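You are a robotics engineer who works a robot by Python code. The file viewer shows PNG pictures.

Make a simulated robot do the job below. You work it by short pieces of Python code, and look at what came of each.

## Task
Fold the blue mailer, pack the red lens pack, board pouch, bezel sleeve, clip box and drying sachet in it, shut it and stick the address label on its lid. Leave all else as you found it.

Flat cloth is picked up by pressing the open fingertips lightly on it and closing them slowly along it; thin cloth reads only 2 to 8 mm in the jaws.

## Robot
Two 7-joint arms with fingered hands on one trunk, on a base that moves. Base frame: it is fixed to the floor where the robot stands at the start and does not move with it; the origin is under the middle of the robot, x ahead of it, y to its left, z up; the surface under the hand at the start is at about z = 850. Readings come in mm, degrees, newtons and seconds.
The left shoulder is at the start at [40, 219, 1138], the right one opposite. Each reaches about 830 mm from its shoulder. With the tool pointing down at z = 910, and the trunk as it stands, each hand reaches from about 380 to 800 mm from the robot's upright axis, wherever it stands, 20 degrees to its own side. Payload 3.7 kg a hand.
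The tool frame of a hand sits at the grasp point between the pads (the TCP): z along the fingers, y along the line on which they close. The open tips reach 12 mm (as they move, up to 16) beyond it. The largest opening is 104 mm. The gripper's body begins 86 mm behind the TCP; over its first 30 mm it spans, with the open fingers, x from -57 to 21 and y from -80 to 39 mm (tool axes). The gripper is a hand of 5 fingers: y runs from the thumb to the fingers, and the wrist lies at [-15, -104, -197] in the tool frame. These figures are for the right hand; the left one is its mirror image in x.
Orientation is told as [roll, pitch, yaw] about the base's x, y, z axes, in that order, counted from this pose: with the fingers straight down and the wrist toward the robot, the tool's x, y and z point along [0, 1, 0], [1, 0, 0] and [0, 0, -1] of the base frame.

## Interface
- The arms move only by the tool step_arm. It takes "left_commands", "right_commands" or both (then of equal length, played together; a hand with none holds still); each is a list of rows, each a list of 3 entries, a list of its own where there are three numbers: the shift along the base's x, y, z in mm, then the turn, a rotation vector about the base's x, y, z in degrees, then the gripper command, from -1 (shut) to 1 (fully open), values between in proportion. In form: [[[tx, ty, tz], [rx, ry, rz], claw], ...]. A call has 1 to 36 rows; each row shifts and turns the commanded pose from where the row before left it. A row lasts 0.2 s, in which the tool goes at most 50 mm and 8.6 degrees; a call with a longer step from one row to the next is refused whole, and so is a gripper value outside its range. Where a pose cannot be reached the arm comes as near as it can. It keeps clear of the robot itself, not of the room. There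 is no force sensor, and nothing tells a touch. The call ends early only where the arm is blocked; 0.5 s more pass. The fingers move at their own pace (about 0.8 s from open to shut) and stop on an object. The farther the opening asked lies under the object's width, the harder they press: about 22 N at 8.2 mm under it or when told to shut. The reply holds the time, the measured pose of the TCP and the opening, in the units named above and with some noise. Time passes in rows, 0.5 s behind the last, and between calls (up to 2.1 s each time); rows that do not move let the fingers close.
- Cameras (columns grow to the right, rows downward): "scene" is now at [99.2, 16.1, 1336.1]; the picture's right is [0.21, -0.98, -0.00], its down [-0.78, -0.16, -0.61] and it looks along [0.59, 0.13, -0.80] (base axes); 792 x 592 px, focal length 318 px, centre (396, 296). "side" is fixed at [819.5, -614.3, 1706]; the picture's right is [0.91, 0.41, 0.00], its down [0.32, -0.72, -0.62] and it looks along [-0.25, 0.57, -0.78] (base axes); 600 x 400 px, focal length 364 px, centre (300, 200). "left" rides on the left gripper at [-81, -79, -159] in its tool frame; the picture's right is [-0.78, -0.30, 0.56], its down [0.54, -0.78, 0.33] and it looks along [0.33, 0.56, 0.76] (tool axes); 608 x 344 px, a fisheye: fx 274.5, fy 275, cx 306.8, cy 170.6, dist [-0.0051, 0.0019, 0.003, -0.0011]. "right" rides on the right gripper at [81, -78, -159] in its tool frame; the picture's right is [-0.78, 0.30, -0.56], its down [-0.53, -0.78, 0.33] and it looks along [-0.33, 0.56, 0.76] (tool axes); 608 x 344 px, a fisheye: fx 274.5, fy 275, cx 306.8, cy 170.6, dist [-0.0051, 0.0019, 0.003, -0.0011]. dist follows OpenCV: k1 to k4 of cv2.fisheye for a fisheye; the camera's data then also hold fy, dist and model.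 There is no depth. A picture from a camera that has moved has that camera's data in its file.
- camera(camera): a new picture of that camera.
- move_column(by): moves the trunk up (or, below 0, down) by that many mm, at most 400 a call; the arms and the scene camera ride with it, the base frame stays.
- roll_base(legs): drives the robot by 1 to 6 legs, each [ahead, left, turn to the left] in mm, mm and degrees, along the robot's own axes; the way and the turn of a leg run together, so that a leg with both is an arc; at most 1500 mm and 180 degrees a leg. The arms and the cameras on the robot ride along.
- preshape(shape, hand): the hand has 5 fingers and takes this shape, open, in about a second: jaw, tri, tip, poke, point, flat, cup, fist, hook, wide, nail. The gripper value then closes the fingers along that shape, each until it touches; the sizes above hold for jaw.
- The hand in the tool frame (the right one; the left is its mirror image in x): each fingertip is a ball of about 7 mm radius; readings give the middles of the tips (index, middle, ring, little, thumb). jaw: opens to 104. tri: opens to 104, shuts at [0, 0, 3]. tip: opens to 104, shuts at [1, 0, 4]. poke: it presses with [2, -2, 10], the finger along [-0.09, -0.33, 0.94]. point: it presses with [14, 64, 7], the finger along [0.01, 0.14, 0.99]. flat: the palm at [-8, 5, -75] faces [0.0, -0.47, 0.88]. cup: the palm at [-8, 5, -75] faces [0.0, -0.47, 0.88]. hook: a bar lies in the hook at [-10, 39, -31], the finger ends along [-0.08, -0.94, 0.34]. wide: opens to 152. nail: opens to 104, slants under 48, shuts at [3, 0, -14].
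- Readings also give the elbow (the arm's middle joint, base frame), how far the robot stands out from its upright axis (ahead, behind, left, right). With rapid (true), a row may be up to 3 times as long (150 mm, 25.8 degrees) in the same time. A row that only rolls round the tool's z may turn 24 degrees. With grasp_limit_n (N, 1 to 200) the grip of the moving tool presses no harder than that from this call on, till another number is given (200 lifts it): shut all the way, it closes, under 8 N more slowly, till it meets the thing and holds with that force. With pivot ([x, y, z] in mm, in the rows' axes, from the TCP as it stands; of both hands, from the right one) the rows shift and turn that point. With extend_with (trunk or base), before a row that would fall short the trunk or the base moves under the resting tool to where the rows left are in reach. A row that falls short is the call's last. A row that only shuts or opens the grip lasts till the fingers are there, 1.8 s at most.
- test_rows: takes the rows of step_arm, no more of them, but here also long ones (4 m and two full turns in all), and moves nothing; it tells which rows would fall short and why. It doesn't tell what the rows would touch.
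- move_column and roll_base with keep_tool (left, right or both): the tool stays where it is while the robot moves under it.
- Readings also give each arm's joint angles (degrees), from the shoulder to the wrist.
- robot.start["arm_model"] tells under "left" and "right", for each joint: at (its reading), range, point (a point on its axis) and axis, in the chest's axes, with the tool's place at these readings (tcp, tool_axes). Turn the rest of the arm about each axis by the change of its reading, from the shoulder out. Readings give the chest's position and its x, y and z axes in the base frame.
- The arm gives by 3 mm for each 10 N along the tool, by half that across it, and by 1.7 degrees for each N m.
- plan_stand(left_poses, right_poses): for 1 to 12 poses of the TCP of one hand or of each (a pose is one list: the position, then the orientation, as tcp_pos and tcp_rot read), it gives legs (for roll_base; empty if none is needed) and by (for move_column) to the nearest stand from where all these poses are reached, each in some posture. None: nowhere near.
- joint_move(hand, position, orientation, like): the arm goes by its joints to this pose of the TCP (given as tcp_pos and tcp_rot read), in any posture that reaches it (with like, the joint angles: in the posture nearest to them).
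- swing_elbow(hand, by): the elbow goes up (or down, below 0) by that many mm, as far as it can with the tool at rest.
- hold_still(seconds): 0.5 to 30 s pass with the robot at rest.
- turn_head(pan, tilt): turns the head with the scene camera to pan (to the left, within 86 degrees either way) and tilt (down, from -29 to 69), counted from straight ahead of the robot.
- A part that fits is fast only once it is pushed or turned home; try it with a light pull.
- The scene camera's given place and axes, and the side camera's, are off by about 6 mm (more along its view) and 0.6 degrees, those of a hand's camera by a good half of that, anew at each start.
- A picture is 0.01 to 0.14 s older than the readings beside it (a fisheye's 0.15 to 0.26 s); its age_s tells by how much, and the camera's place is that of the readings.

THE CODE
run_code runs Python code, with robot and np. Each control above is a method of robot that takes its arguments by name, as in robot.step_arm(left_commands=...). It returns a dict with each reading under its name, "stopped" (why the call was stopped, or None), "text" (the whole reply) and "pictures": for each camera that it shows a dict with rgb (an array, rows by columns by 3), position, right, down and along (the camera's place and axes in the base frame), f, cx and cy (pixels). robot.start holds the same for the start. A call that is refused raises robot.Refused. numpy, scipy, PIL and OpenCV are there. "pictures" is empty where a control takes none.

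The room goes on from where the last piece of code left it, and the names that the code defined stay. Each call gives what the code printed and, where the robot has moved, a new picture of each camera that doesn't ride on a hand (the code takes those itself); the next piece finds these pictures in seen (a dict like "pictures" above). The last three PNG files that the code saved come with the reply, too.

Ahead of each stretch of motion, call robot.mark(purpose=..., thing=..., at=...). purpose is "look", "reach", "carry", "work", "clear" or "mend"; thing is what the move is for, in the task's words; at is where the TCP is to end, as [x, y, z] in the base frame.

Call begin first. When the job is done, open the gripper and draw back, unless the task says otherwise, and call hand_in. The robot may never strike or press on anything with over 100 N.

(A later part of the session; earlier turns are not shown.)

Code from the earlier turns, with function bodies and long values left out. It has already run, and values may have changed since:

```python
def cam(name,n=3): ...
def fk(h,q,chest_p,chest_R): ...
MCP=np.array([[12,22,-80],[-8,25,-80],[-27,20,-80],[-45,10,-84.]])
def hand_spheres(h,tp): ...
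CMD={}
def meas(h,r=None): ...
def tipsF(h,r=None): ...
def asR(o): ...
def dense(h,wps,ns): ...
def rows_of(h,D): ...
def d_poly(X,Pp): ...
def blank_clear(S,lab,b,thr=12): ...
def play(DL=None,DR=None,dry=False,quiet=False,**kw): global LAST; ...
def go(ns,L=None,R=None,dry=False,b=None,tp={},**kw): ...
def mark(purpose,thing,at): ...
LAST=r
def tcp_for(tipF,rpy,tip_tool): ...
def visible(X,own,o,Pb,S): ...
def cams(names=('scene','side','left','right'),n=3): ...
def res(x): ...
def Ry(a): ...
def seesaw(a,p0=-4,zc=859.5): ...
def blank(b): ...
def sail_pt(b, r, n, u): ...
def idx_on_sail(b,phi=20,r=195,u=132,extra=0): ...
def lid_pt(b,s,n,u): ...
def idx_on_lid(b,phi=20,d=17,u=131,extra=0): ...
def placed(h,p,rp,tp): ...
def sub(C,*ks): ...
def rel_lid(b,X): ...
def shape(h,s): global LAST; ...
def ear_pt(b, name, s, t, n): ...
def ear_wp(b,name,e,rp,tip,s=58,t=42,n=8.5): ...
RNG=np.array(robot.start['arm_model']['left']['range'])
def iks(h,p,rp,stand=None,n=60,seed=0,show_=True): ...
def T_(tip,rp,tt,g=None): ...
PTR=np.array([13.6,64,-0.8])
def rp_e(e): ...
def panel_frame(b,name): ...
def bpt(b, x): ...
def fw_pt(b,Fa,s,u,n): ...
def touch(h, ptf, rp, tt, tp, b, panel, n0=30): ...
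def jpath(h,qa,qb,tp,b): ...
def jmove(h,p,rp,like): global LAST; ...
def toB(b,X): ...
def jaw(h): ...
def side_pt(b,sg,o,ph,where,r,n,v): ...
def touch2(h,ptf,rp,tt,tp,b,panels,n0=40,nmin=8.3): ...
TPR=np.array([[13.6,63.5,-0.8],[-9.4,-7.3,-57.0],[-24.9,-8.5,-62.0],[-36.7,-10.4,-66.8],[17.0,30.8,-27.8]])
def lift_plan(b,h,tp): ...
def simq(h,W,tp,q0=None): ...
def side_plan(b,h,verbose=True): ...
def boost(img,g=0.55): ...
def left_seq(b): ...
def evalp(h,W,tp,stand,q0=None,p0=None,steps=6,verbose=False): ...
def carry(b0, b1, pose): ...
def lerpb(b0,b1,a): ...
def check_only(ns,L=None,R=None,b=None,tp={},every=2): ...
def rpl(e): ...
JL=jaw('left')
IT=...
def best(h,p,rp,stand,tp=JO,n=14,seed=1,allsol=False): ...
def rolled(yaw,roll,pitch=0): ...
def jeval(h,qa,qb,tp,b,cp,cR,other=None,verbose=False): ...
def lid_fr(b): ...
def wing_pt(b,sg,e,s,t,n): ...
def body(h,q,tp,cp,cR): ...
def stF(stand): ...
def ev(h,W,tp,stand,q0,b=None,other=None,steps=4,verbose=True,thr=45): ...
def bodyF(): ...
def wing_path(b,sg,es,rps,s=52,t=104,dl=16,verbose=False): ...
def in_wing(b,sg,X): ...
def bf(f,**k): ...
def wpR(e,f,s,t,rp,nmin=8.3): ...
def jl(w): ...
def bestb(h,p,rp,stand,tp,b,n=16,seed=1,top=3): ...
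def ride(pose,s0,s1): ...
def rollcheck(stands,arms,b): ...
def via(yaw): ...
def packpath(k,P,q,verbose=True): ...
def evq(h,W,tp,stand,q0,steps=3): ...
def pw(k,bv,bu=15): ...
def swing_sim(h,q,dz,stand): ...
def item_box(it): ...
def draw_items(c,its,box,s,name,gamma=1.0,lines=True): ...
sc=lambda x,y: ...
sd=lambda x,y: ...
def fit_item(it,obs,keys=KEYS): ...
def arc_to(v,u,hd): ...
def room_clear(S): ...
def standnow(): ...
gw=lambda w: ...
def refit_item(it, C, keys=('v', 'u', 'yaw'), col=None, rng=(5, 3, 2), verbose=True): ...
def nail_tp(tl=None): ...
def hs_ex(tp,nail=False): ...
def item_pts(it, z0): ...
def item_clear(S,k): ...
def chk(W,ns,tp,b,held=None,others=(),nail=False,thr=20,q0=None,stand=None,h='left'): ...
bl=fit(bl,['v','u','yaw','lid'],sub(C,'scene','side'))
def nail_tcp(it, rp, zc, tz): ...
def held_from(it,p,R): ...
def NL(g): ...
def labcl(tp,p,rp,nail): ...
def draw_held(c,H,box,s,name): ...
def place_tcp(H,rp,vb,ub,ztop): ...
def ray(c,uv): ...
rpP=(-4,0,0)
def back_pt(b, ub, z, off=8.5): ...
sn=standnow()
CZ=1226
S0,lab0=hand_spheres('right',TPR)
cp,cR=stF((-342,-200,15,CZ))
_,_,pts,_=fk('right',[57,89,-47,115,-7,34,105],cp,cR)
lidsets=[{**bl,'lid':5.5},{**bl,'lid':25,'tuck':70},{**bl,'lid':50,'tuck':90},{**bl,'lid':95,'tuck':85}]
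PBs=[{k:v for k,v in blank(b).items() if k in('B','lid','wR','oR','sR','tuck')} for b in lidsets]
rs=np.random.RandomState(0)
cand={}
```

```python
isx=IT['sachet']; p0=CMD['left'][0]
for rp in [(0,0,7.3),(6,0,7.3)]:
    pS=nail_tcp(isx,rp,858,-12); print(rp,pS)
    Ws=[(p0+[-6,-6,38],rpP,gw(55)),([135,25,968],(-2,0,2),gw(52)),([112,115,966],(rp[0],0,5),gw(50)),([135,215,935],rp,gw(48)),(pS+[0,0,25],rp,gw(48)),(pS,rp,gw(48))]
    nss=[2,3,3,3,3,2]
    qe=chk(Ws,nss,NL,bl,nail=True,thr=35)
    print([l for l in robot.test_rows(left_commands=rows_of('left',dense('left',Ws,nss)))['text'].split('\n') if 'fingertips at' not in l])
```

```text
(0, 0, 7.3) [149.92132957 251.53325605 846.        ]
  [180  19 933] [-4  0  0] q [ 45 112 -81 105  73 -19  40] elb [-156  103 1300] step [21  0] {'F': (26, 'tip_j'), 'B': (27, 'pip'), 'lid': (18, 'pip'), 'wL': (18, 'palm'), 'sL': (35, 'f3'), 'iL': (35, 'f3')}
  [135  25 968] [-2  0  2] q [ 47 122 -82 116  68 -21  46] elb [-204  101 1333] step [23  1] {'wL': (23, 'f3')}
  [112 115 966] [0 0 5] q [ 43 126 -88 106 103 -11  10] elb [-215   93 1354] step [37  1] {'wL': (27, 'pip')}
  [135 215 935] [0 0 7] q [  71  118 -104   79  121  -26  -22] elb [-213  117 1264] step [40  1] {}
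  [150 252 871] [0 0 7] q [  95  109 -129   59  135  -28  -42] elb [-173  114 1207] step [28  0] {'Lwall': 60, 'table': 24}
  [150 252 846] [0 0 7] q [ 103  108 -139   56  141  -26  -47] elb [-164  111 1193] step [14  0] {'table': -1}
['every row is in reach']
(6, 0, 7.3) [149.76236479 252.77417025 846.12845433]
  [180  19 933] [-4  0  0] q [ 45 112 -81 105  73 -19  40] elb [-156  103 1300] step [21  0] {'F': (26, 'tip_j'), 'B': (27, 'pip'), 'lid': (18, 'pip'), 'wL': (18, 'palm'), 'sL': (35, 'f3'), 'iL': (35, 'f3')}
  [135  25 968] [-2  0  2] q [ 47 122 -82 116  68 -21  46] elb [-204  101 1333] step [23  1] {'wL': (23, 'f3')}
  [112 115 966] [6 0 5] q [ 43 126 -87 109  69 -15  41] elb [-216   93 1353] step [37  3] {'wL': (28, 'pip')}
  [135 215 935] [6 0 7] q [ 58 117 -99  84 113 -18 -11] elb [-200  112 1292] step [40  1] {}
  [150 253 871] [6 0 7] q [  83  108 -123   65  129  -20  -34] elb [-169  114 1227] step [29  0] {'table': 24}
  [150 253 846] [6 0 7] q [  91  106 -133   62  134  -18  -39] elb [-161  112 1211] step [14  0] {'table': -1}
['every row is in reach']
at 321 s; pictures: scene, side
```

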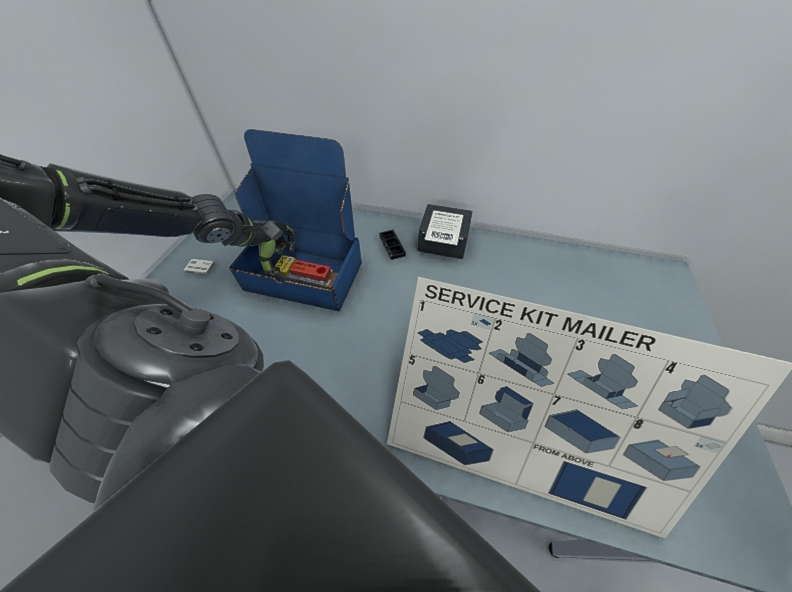

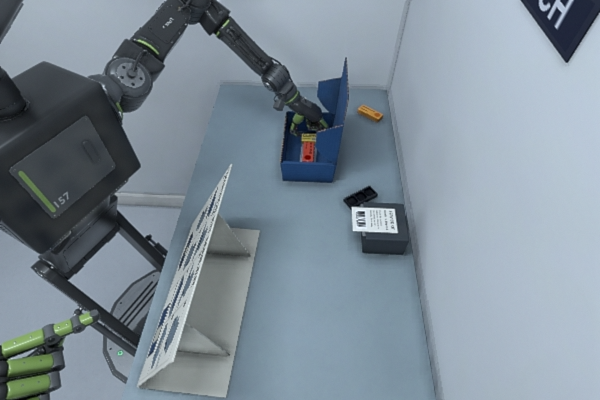

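```python
rpS=(3,0,7.3); pS=nail_tcp(isx,rpS,857.5,-13.3)
Ws=[(p0+[-6,-6,38],rpP,gw(55)),([133,25,968],(1,0,2),gw(52)),([112,115,966],(7,0,5),gw(50)),([135,215,930],(6,0,7),gw(48)),(pS+[0,0,22],rpS,gw(48))]
nss=[2,3,3,4,4]
qe=chk(Ws,nss,NL,bl,nail=True,thr=35)
mark('reach','drying sachet',pS)
go(nss,L=Ws)
print(np.array(LAST['left_fingertips'])[[0,4]]); print(tipsF('left')[[0,4]].round(1))
C=cams(('scene','side','left'))
draw_items(C['left'],[isx],(220,110,440,320),5,'a.png'); draw_items(C['side'],[isx],(270,70,335,125),15,'b.png'); draw_items(C['scene'],[isx],(150,225,250,300),10,'c.png')
```

```text
[180  19 933] [-4  0  0] q [ 45 112 -81 105  73 -19  40] elb [-156  103 1300] step [21  0] {'F': (26, 'tip_j'), 'B': (26, 'pip'), 'lid': (18, 'pip'), 'wL': (18, 'palm'), 'sL': (35, 'f3'), 'iL': (35, 'f3')}
  [133  25 968] [1 0 2] q [ 48 122 -82 118  61 -25  51] elb [-205  102 1330] step [24  2] {'wL': (24, 'f3')}
  [112 115 966] [7 0 5] q [ 43 126 -87 110  65 -17  44] elb [-216   94 1353] step [37  2] {'wL': (28, 'pip')}
  [135 215 930] [6 0 7] q [ -5 118 -77  83  71  20  60] elb [ -87   56 1356] step [30  1] {}
  [150 252 866] [3 0 7] q [-16 102 -69  62  59  27  75] elb [ -72   75 1273] step [19  1] {'table': 19}
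t=324.4 stopped=None
 left: F [148.7 251.6 865.2] rpy [ 2.9 -0.1  7.1] open 46.3 nail elb [-172.  113. 1212.] q [  92  110 -128   62  131  -24  -38]
 right: F [ -65.6 -771.1 1251.1] rpy [ -0.  -54.9  33.8] open 0.0 point elb [-528. -891. 1229.] q [ 57  89 -47 115  -7  34 105]
 robot F [-353. -377.] hd -26.0 chest z 1226.3
 left joints allow a turn about the tool's z of: [30.0, -10.0]
 dev {'left': [-1.1, -0.6, -1.0], 'right': [-0.6, 1.8, -0.2]}
[[ -0.5  29.6 -13.8]
 [ -0.5 -30.8 -14.4]]
[[178.2 254.1 879. ]
 [118.3 246.6 879.5]]
at 324 s; pictures: scene, side, a.png, b.png, c.png
```

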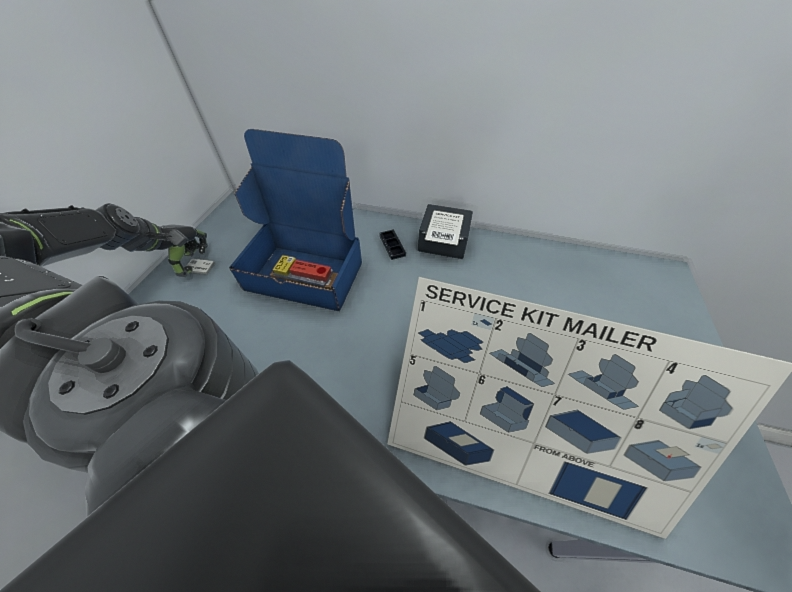

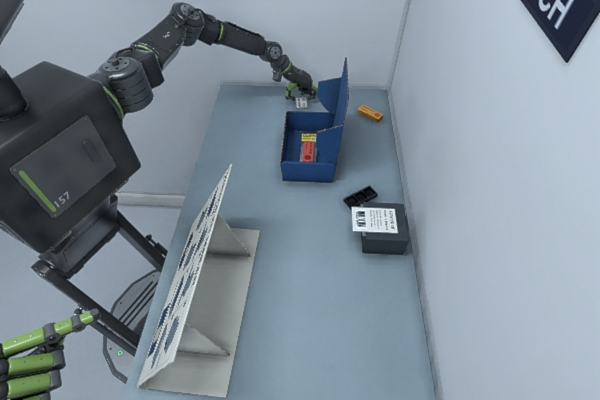

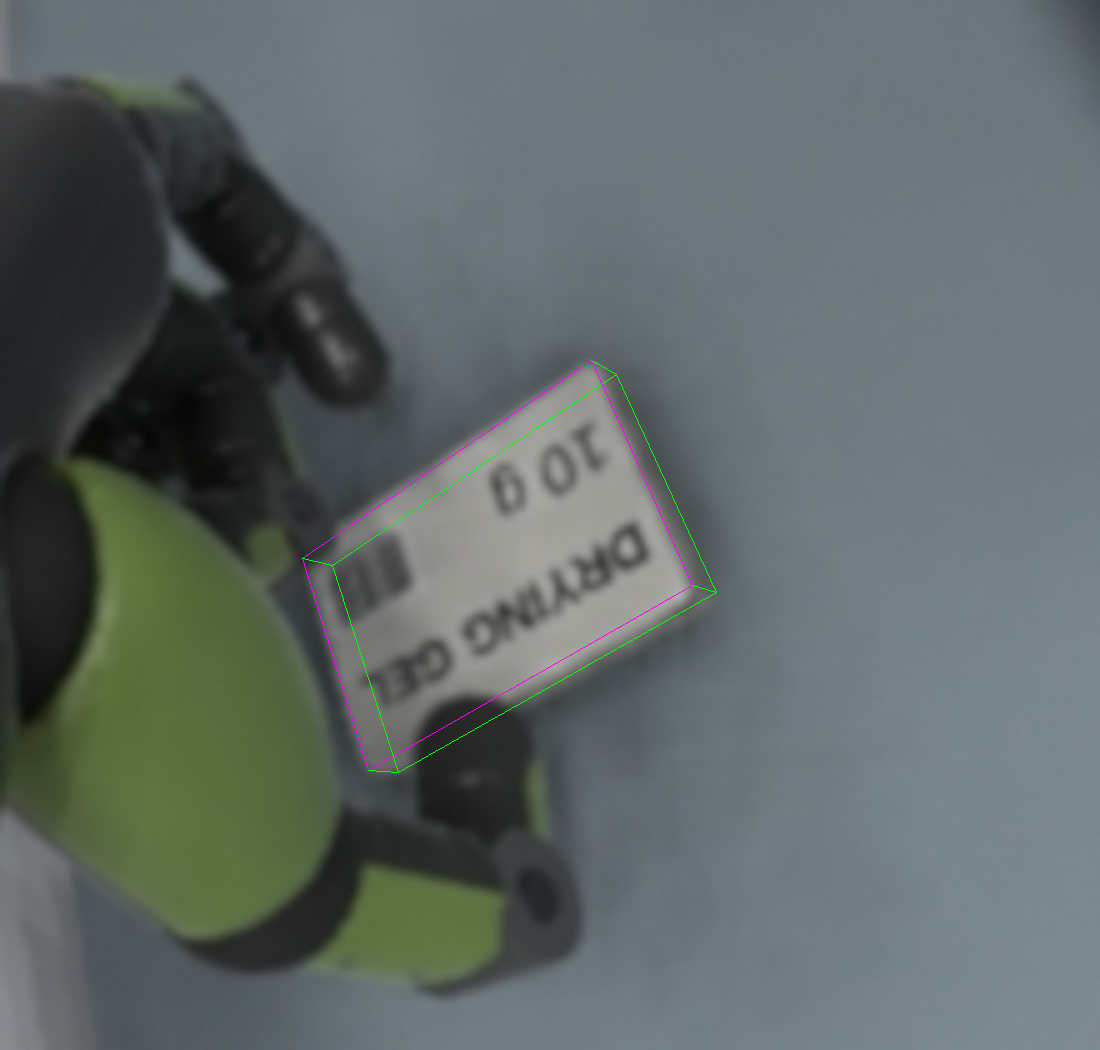

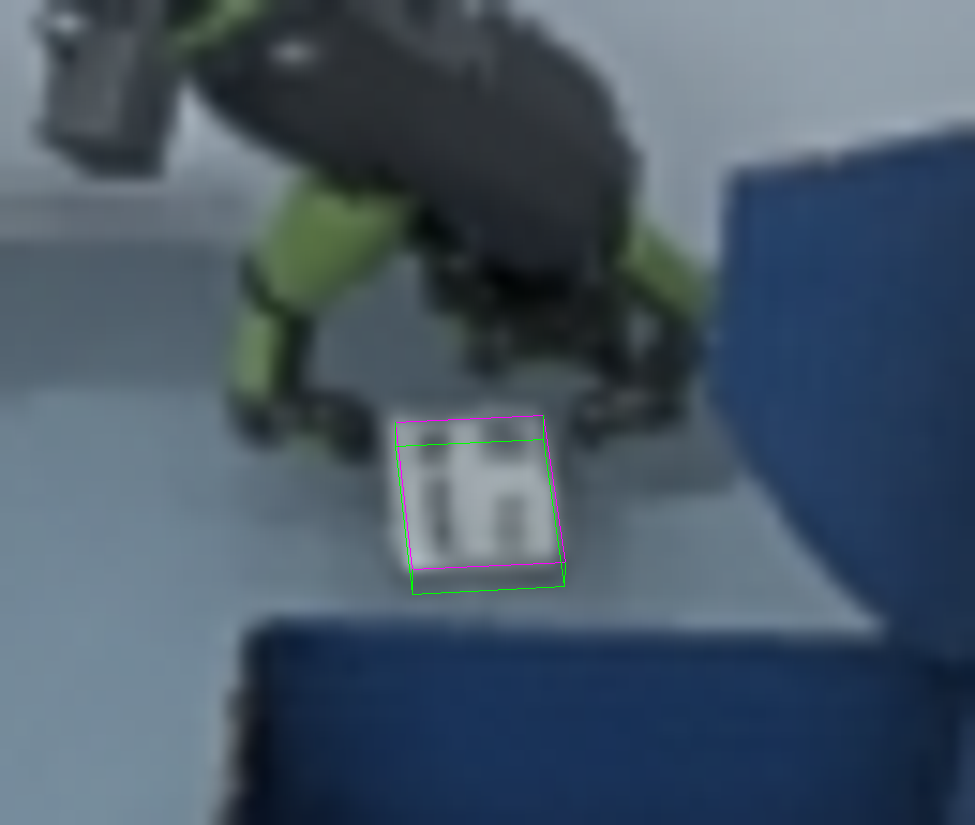

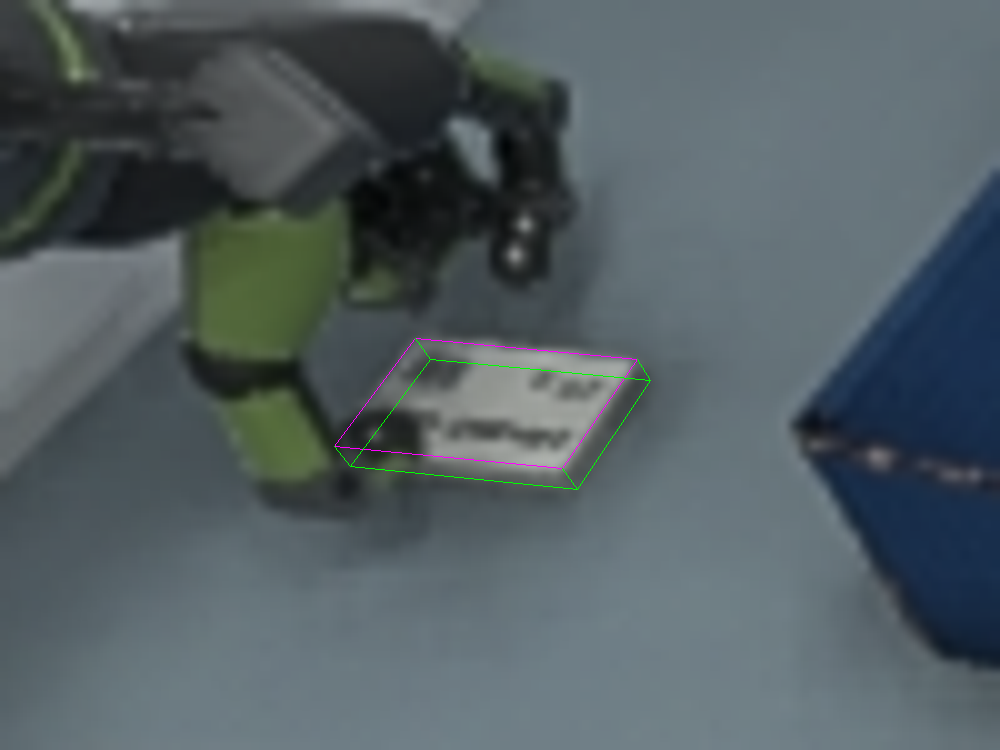

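```python
pG=CMD['left'][0]+[1.2,0.5,0]; pG[2]=842.6
go([3,1,2,4],L=[(pG+[0,0,0.5],rpS,gw(48)),(pG,rpS,gw(48)),(pG+[0,0,-0.5],rpS,-1),(pG+[0,0,-0.5],rpS,-1)],grasp_limit_n=6)
print(np.array(LAST['left_fingertips'])[[0,4]]); print(tipsF('left')[[0,4]].round(1))
C=cams(('side','left'))
draw_items(C['left'],[isx],(220,110,440,320),5,'a.png'); draw_items(C['side'],[isx],(270,70,335,125),15,'b.png')
```

```text
t=327.0 stopped=None
 left: F [150.9 251.3 842.5] rpy [ 2.9 -0.2  7.1] open 35.2 nail elb [-168.  111. 1196.] q [ 100  108 -137   59  135  -23  -43]
 right: F [ -65.6 -771.4 1251. ] rpy [ -0.  -54.9  33.8] open 0.0 point elb [-528. -891. 1229.] q [ 57  89 -47 115  -7  34 105]
 robot F [-353. -377.] hd -26.0 chest z 1226.3
 left joints allow a turn about the tool's z of: [20.0, -10.0]
 dev {'left': [-0.2, -1.4, 0.4], 'right': [-0.6, 1.5, -0.3]}
[[ -2.1  23.8 -14.8]
 [ -2.3 -23.7 -15.2]]
[[174.8 251.4 857.3]
 [127.7 245.3 857.5]]
at 327 s; pictures: scene, side, a.png, b.png
```

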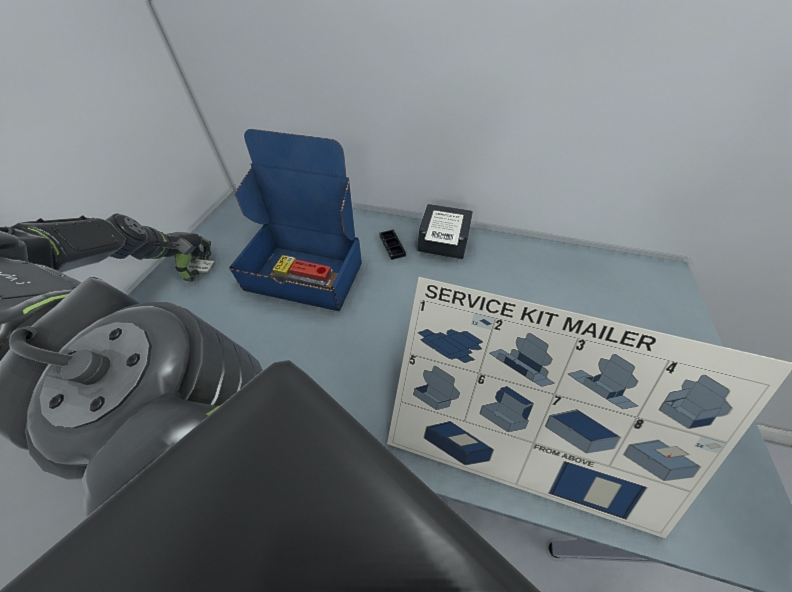

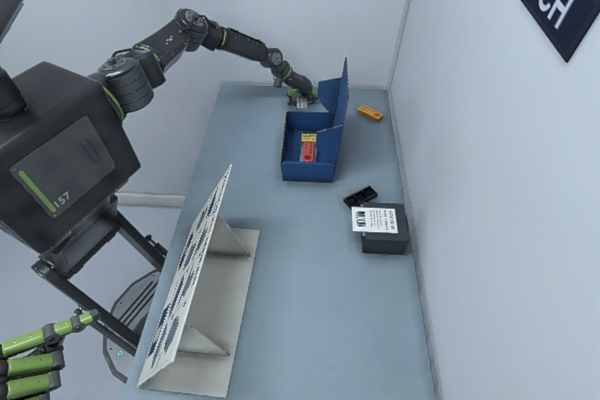

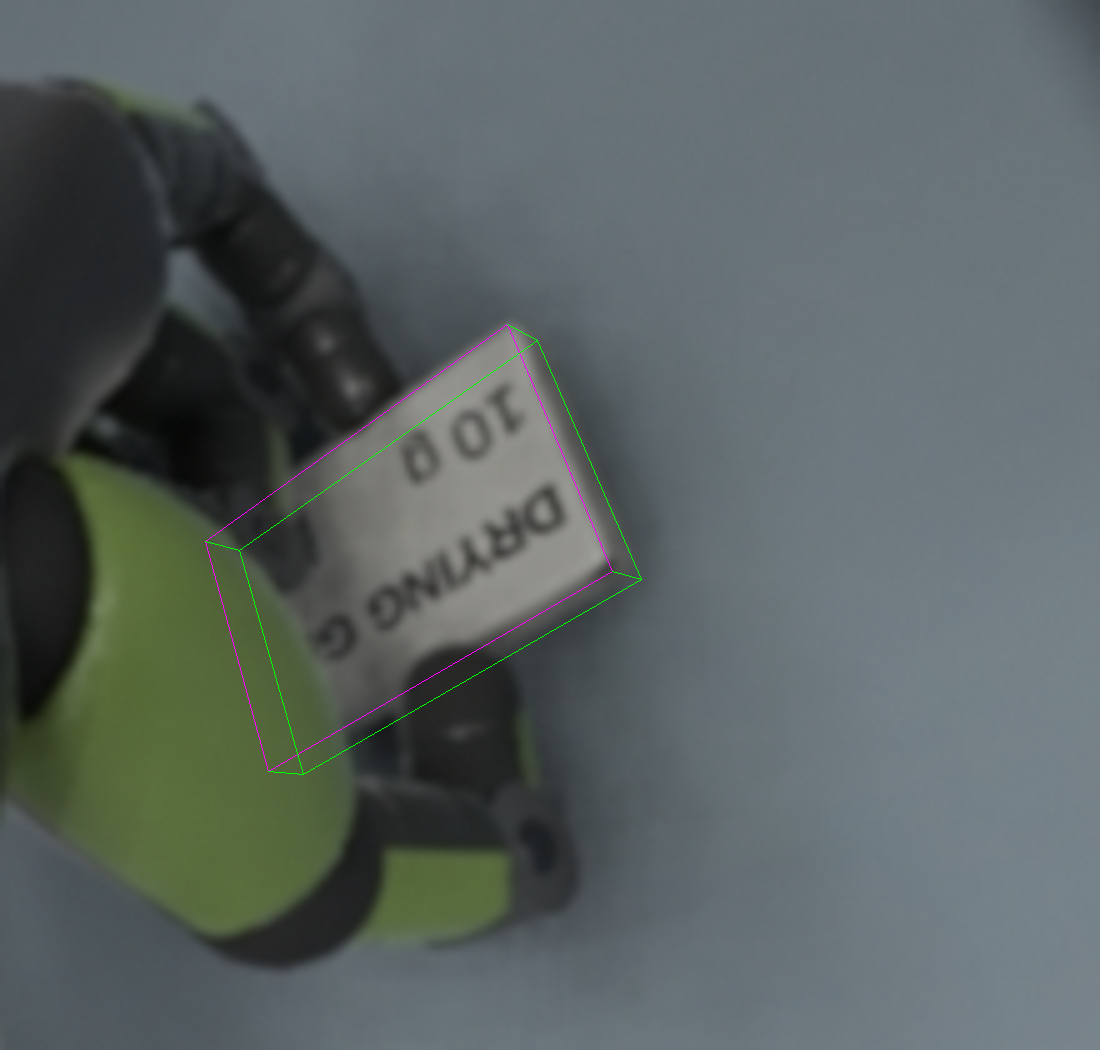

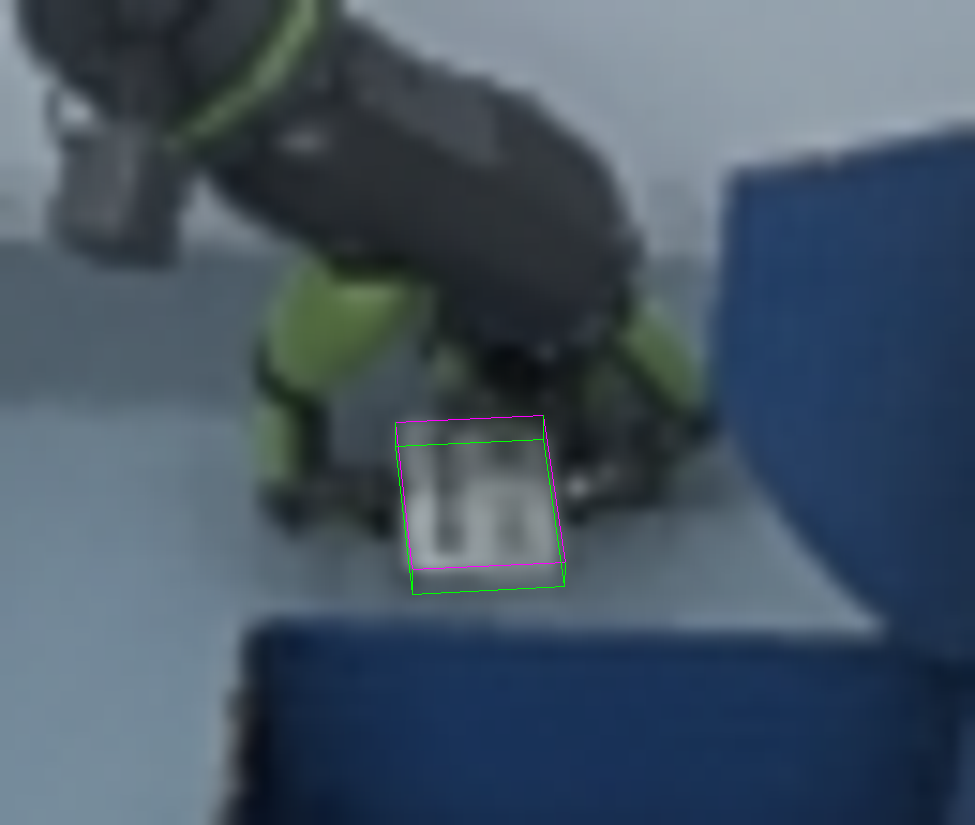

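```python
p_,R_=meas('left'); HS=held_from({**isx,'v':151.2,'u':250.9},p_,R_)
rpP=(2,0,-0.5); pP=place_tcp(HS,rpP,0.5,-20,885.6); p0=CMD['left'][0]; print(pP)
Wc=[(p0+[0,0,17],rpS,-1),([140,225,925],(5,0,7),-1),([112,125,960],(6,0,5),-1),([128,20,963],(4,0,1),-1),(pP+[-8,6,55],rpP,-1),(pP+[0,0,12],rpP,-1)]
nsc=[2,4,4,4,3,3]
qe=chk(Wc,nsc,nail_tp(),bl,held=HS,nail=True,others=['lens','clips'],thr=30)
mark('carry','drying sachet',pP)
D=dense('left',Wc,nsc)
r=play(D[:2]); c=cam('left',1)
draw_held(c,HS,(220,110,440,320),4,'a.png')
print(np.array(LAST['left_fingertips'])[[0,4]])
```

```text
[185.44088449 -35.93990185 878.13075607]
  [151 253 859] [3 0 7] q [  95  109 -131   61  130  -24  -38] elb [-171  115 1206] step [10  0] {'table': 6}
  [140 225 925] [5 0 7] q [  68  116 -104   79  113  -22  -16] elb [-201  117 1267] step [21  1] {'table': 30}
  [112 125 960] [6 0 5] q [ 42 126 -88 108  70 -13  39] elb [-211   95 1352] step [32  1] {}
  [128  20 963] [4 0 1] q [ 53 121 -85 121  54 -31  54] elb [-209  108 1316] step [28  1] {'wL': (28, 'pip')}
  [177 -30 933] [ 2  0 -1] q [ 55 108 -84 116  50 -36  60] elb [-149  108 1273] step [31  1] {}
  [185 -36 890] [ 2  0 -1] q [ 55 102 -90 111  40 -34  68] elb [-124  103 1253] step [16  0] {'lid': (22, 'f0'), 'F': (15, 'f4'), 'B': (21, 'pip'), 'lens': (12, 'item'), 'clips': (22, 'item')}
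t=327.9 stopped=None
 left: F [150.2 251.9 857.7] rpy [2.9 0.  7.1] open 34.9 nail elb [-169.  115. 1208.] q [  94  109 -130   61  132  -24  -39]
 right: F [ -65.6 -771.3 1251. ] rpy [ -0.  -54.9  33.8] open 0.0 point elb [-528. -891. 1229.] q [ 57  89 -47 115  -7  34 105]
 robot F [-353. -377.] hd -26.0 chest z 1226.2
 left joints allow a turn about the tool's z of: [30.0, -10.0]
 dev {'left': [-0.8, -0.8, -1.4], 'right': [-0.6, 1.6, -0.3]}
[[ -2.1  23.8 -14.8]
 [ -1.9 -24.8 -15.8]]
at 328 s; pictures: scene, side, a.png
```

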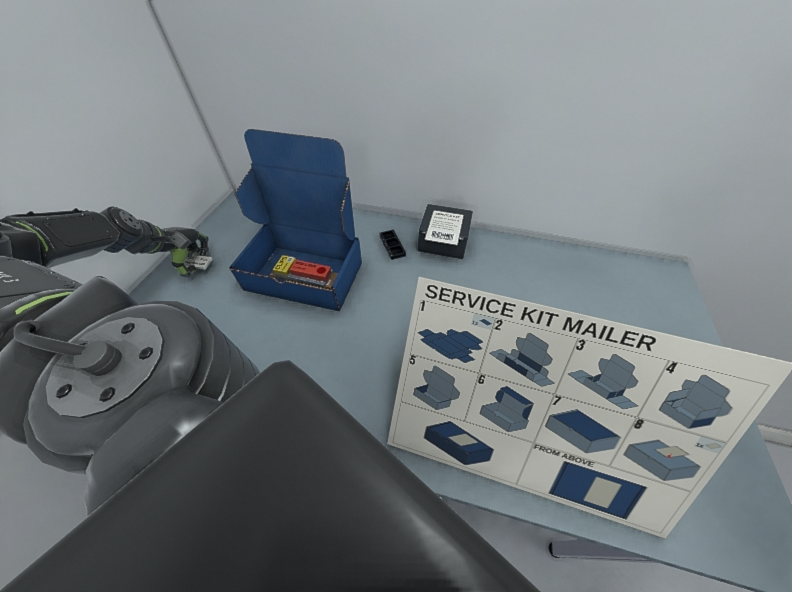

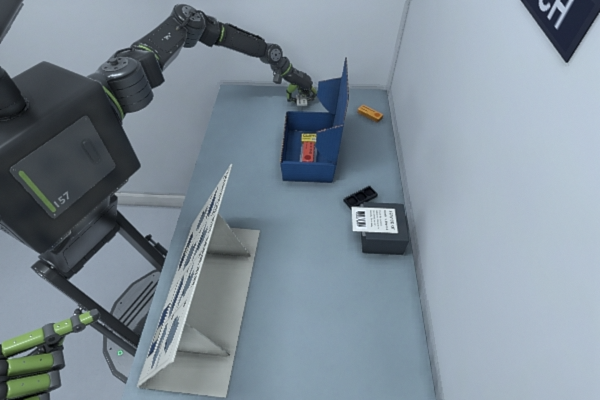

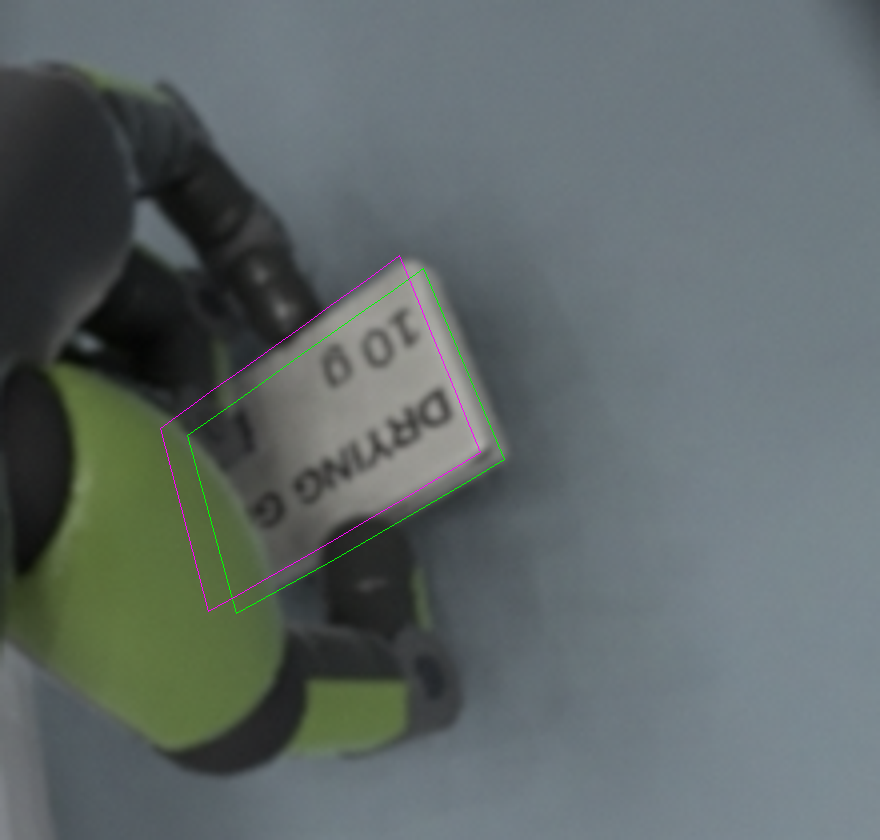

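```python
r=play(D[2:])
print(np.array(LAST['left_fingertips'])[[0,4]], toB(bl,meas('left')[0]).round(1))
C=cams(('scene','side','left'))
draw_held(C['left'],HS,(120,40,520,344),3,'a.png'); draw_held(C['scene'],HS,(220,200,380,320),6,'c.png')
```

```text
t=332.0 stopped=None
 left: F [185.1 -37.5 889.2] rpy [ 1.8  0.4 -0.5] open 34.9 nail elb [-123.  101. 1258.] q [ 53 102 -88 112  40 -33  69]
 right: F [ -64.6 -772.2 1249.6] rpy [  0.1 -54.9  33.8] open 0.0 point elb [-528. -891. 1229.] q [ 57  89 -47 115  -7  34 105]
 robot F [-353. -377.] hd -26.0 chest z 1225.7
 left joints allow a turn about the tool's z of: [10.0, -140.0]
 dev {'left': [-0.3, -1.5, -0.9], 'right': [0.4, 0.7, -1.7]}
[[ -2.1  23.8 -14.8]
 [ -1.9 -24.8 -15.8]] [ -0.1 -21.3  37.7]
at 332 s; pictures: scene, side, a.png, c.png
```

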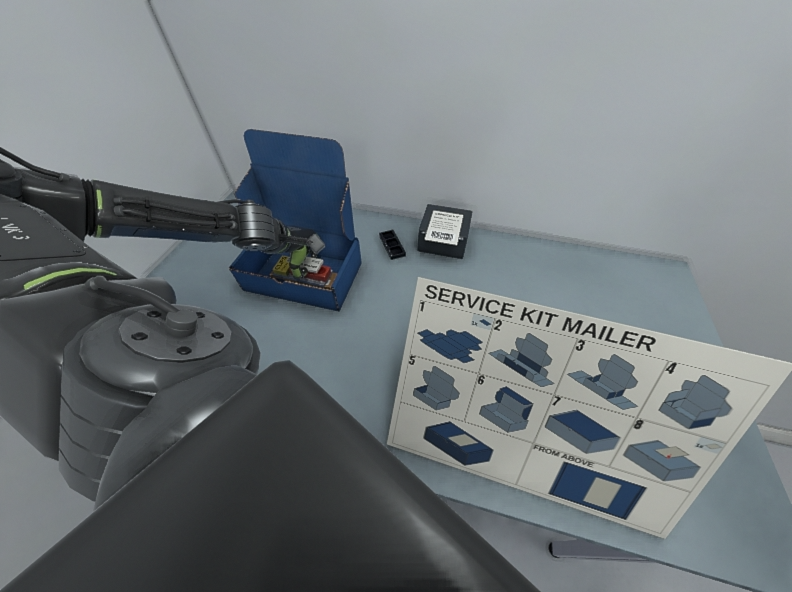

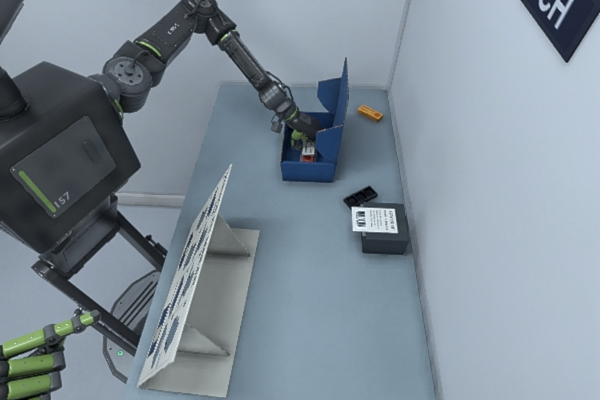

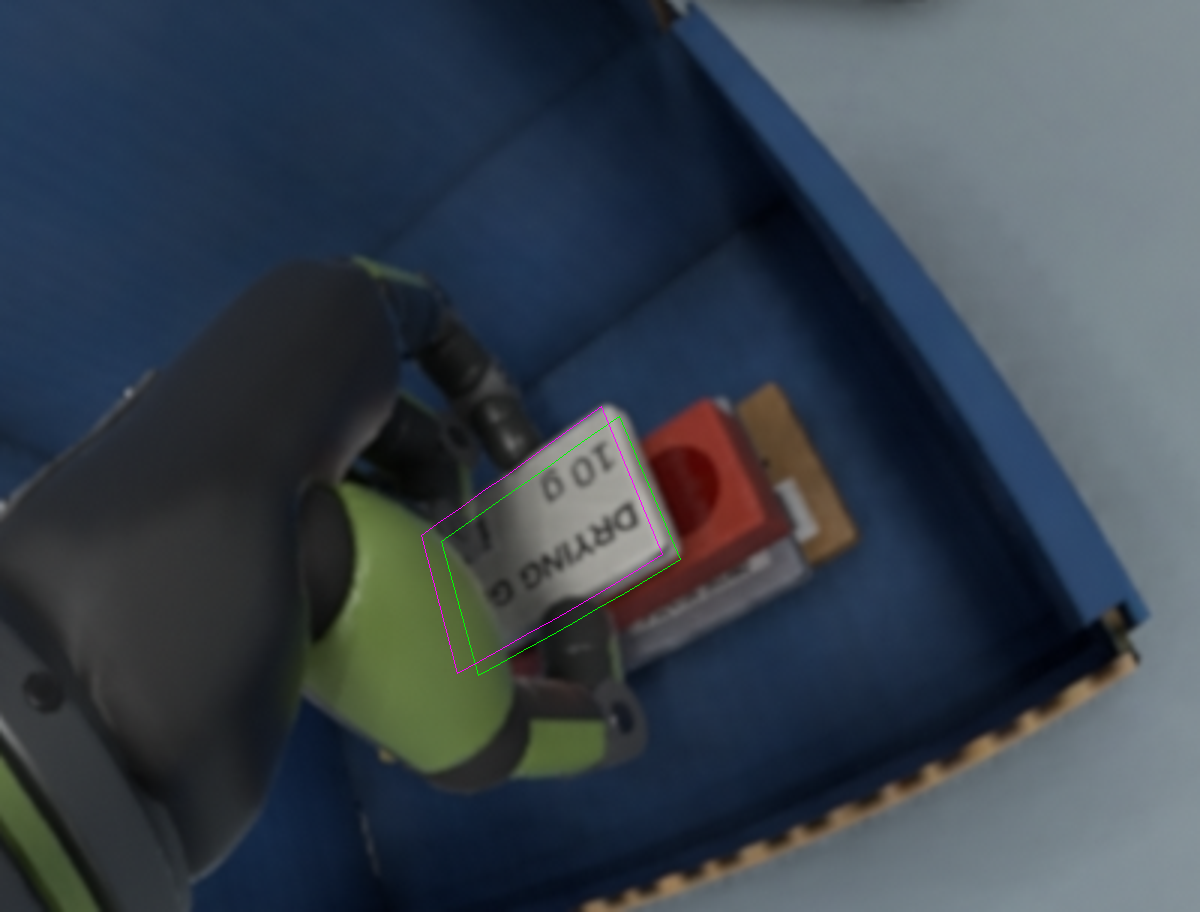

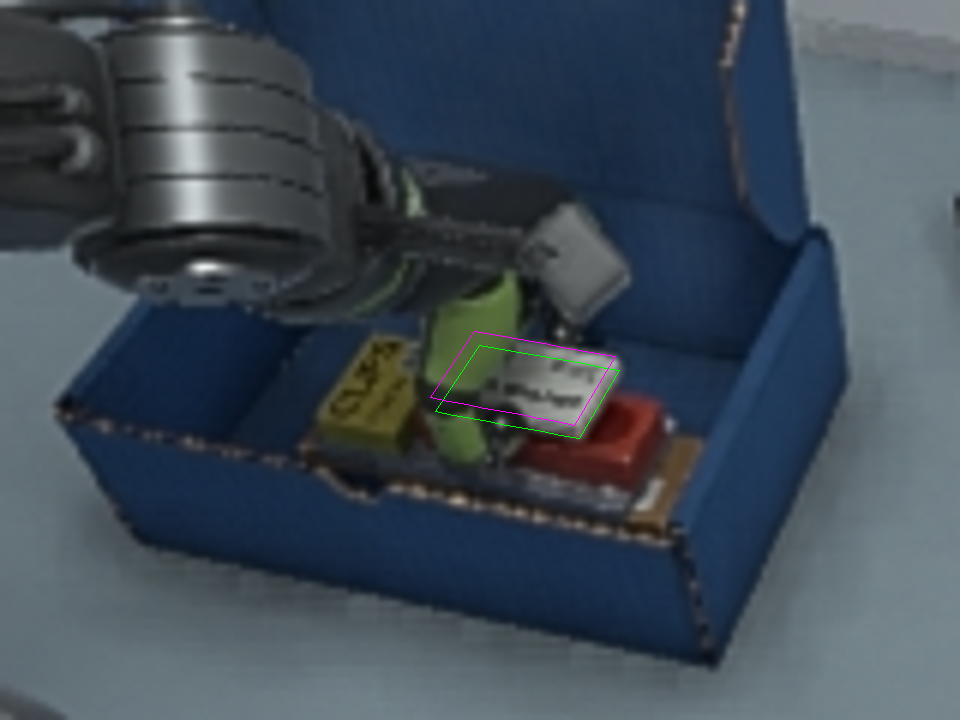

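```python
pD=pP+[0.3,0.8,0.6]
go([2,1],L=[(pD,rpP,-1),(pD,rpP,-1)],quiet=True)
pU=pD+[-4,0,36]
mark('clear','drying sachet',pU)
go([1,1,3],L=[(pD,rpP,gw(45)),(pD+[0,0,3],rpP,gw(47)),(pU,rpP,gw(47))],grasp_limit_n=200)
C=cams(('scene','side','left'))
IT['sachet']={**isx,'v':185.8,'u':-37,'yaw':-0.5,'z':885.4}
its=[IT[k] for k in('sachet','lens','clips')]
draw_items(C['left'],its,(120,40,520,344),3,'a.png',lines=False); draw_items(C['scene'],its,(220,200,380,320),6,'b.png')
```

```text
dev {'left': [0.1, -1.8, 2.5], 'right': [-0.1, 0.5, -0.6]}
t=334.9 stopped=None
 left: F [180.5 -36.2 915.2] rpy [ 1.7  0.2 -0.5] open 45.1 nail elb [-137.  107. 1270.] q [ 53 106 -84 114  46 -35  64]
 right: F [ -65.  -772.1 1250.7] rpy [  0.1 -55.   33.8] open 0.0 point elb [-528. -891. 1229.] q [ 57  89 -47 115  -7  34 105]
 robot F [-353. -377.] hd -26.0 chest z 1225.8
 left joints allow a turn about the tool's z of: [10.0, -140.0]
 dev {'left': [-1.3, -1.0, 0.5], 'right': [0.0, 0.9, -0.6]}
at 335 s; pictures: scene, side, a.png, b.png
```

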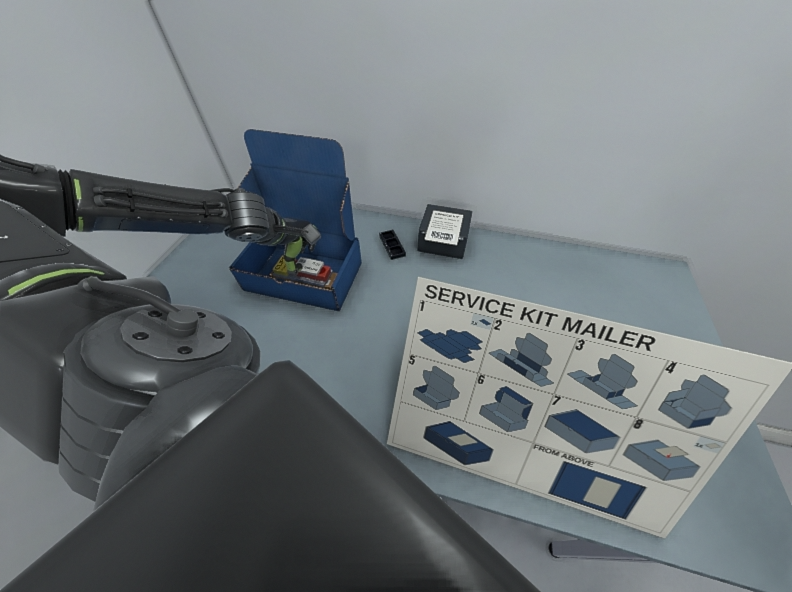

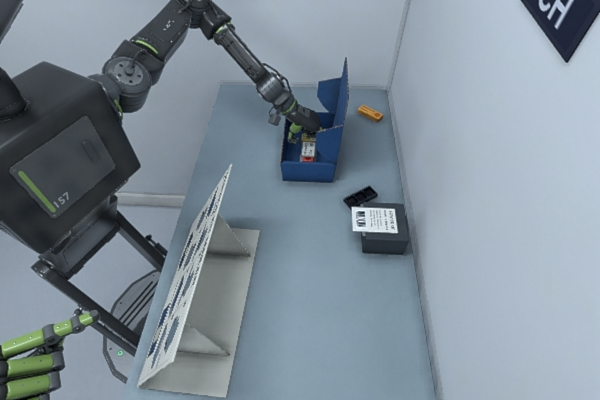

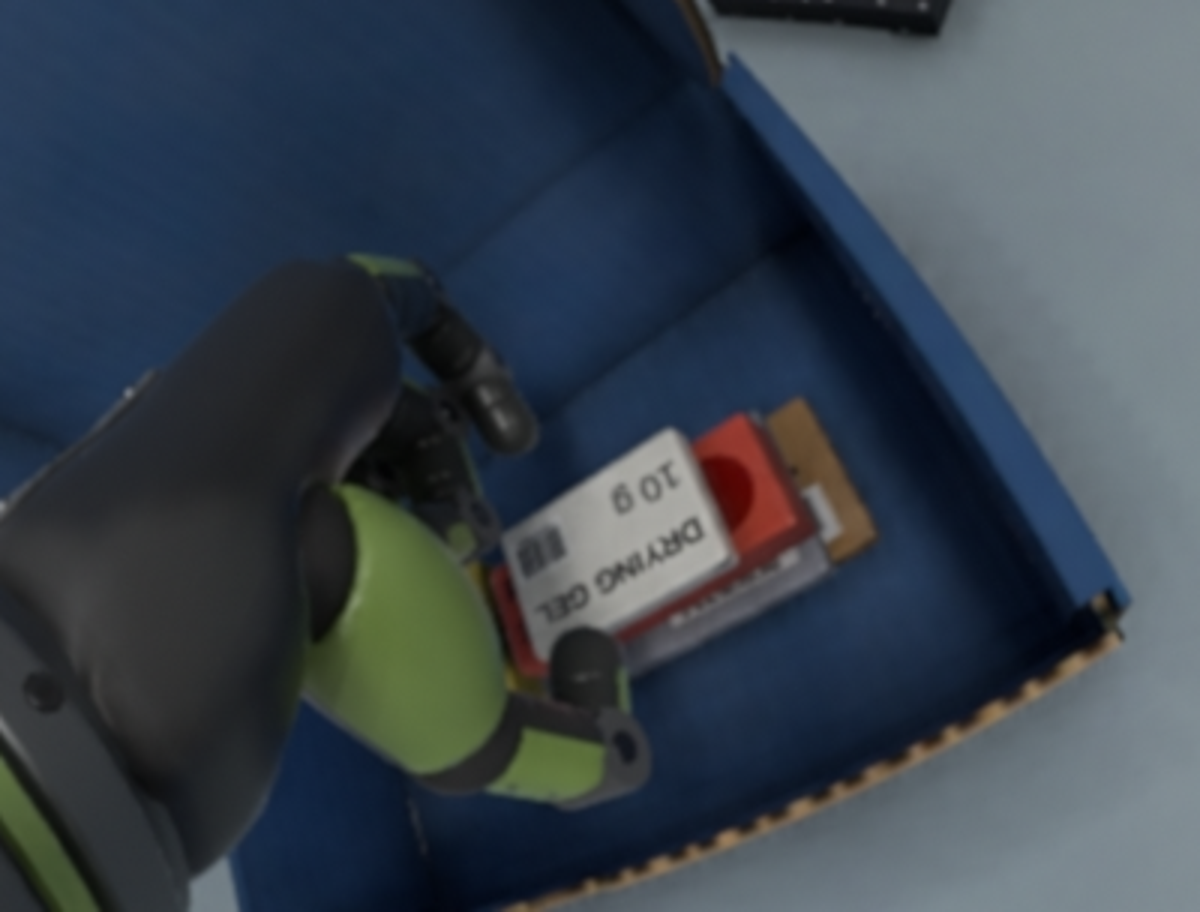

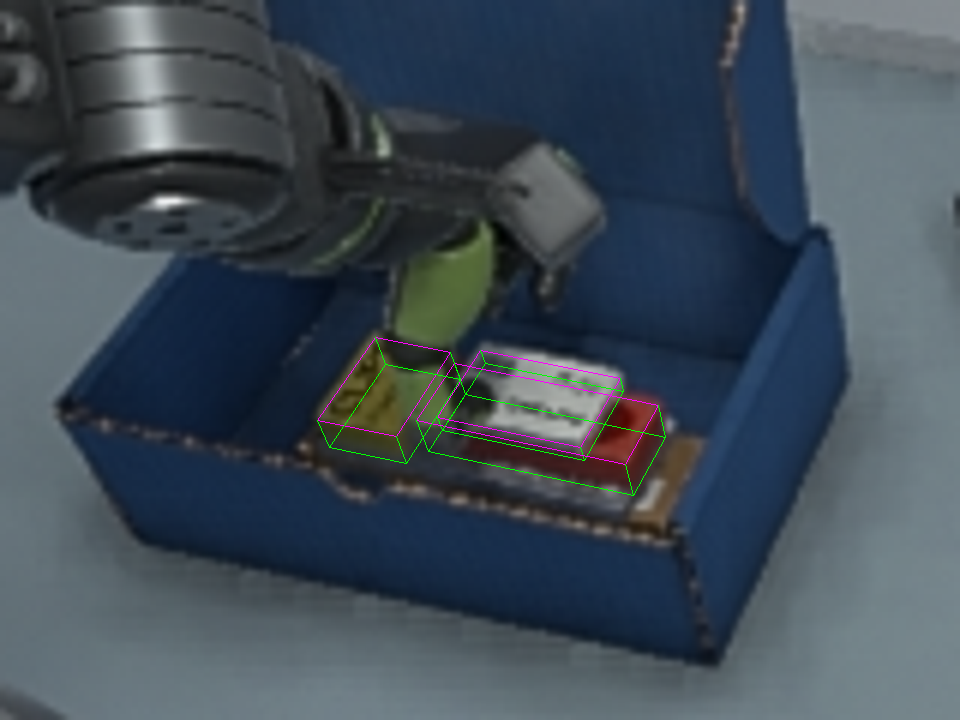

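```python
def hand_at(h,tp,p,R):
    S,lab=hand_spheres(h,tp); S[:,:3]=S[:,:3]@asR(R).T+p; return S,lab
def blockclear(ub,z,rp):
    tip=back_pt(bl,ub,z); R=asR(rp); p=tip-R@PTR; S=S0.copy(); S[:,:3]=S[:,:3]@R.T+p
    m=np.linalg.norm(S[:,:3]-tip,axis=1)>22; best=(99,)
    for PB in PBs[:1]+PBs[2:3]:
        for k,P in PB.items():
            d=d_poly(S[m,:3],P)-S[m,3]-1
            if d.min()<best[0]: best=(round(d.min(),1),k,np.array(lab0)[m][d.argmin()])
    rc=room_clear(S)
    return best,round(min(rc['label'],rc['disp'])),round(rc['table']),(p+R@[-15,-104,-197]).round()
for ub,z in ((-100,60),(-104,52),(-96,64)):
  for rp in [(45,0,40),(50,0,40),(55,0,40),(50,8,40),(45,0,50),(50,0,50),(40,-5,55),(55,10,35)]:
    print(ub,z,rp,blockclear(ub,z,rp))
```

```text
-100 60 (45, 0, 40) ((np.float64(4.8), 'B', np.str_('f0')), 25, 44, array([ 252., -346., 1029.]))
-100 60 (50, 0, 40) ((np.float64(6.0), 'B', np.str_('f0')), 18, 38, array([ 258., -354., 1015.]))
-100 60 (55, 0, 40) ((np.float64(7.3), 'B', np.str_('f0')), 13, 32, array([ 264., -360.,  999.]))
-100 60 (50, 8, 40) ((np.float64(5.9), 'oR', np.str_('f4')), 24, 43, array([ 271., -343., 1037.]))
-100 60 (45, 0, 50) ((np.float64(7.9), 'B', np.str_('f0')), 16, 44, array([ 292., -347., 1029.]))
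-100 60 (50, 0, 50) ((np.float64(9.1), 'B', np.str_('f0')), 6, 38, array([ 300., -353., 1015.]))
-100 60 (40, -5, 55) ((np.float64(7.1), 'B', np.str_('f0')), 17, 47, array([ 297., -348., 1027.]))
-100 60 (55, 10, 35) ((np.float64(5.3), 'oR', np.str_('f4')), 25, 38, array([ 257., -347., 1027.]))
-104 52 (45, 0, 40) ((np.float64(5.6), 'B', np.str_('f0')), 19, 36, array([ 251., -350., 1021.]))
-104 52 (50, 0, 40) ((np.float64(7.3), 'B', np.str_('f0')), 13, 30, array([ 257., -358., 1007.]))
-104 52 (55, 0, 40) ((np.float64(8.9), 'B', np.str_('f0')), 11, 24, array([ 263., -364.,  991.]))
-104 52 (50, 8, 40) ((np.float64(8.3), 'B', np.str_('f0')), 17, 35, array([ 269., -347., 1029.]))
-104 52 (45, 0, 50) ((np.float64(8.0), 'B', np.str_('f0')), 8, 36, array([ 291., -351., 1021.]))
-104 52 (50, 0, 50) ((np.float64(9.7), 'B', np.str_('f0')), -2, 30, array([ 299., -357., 1007.]))
-104 52 (40, -5, 55) ((np.float64(6.8), 'B', np.str_('f0')), 8, 39, array([ 296., -352., 1019.]))
-104 52 (55, 10, 35) ((np.float64(8.6), 'oR', np.str_('f4')), 21, 30, array([ 256., -351., 1019.]))
-96 64 (45, 0, 40) ((np.float64(2.6), 'oR', np.str_('f4')), 29, 48, array([ 253., -342., 1033.]))
-96 64 (50, 0, 40) ((np.float64(3.5), 'oR', np.str_('f4')), 22, 42, array([ 259., -350., 1019.]))
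-96 64 (55, 0, 40) ((np.float64(4.6), 'oR', np.str_('f4')), 15, 36, array([ 264., -356., 1003.]))
-96 64 (50, 8, 40) ((np.float64(4.7), 'oR', np.str_('f4')), 29, 47, array([ 271., -339., 1041.]))
-96 64 (45, 0, 50) ((np.float64(6.5), 'oR', np.str_('f4')), 21, 48, array([ 293., -343., 1033.]))
-96 64 (50, 0, 50) ((np.float64(7.7), 'oR', np.str_('f4')), 11, 42, array([ 300., -349., 1019.]))
-96 64 (40, -5, 55) ((np.float64(7.1), 'oR', np.str_('f4')), 22, 51, array([ 298., -344., 1031.]))
-96 64 (55, 10, 35) ((np.float64(3.7), 'oR', np.str_('f4')), 29, 42, array([ 258., -343., 1031.]))
at 335 s; pictures: none, as the robot has not moved
```

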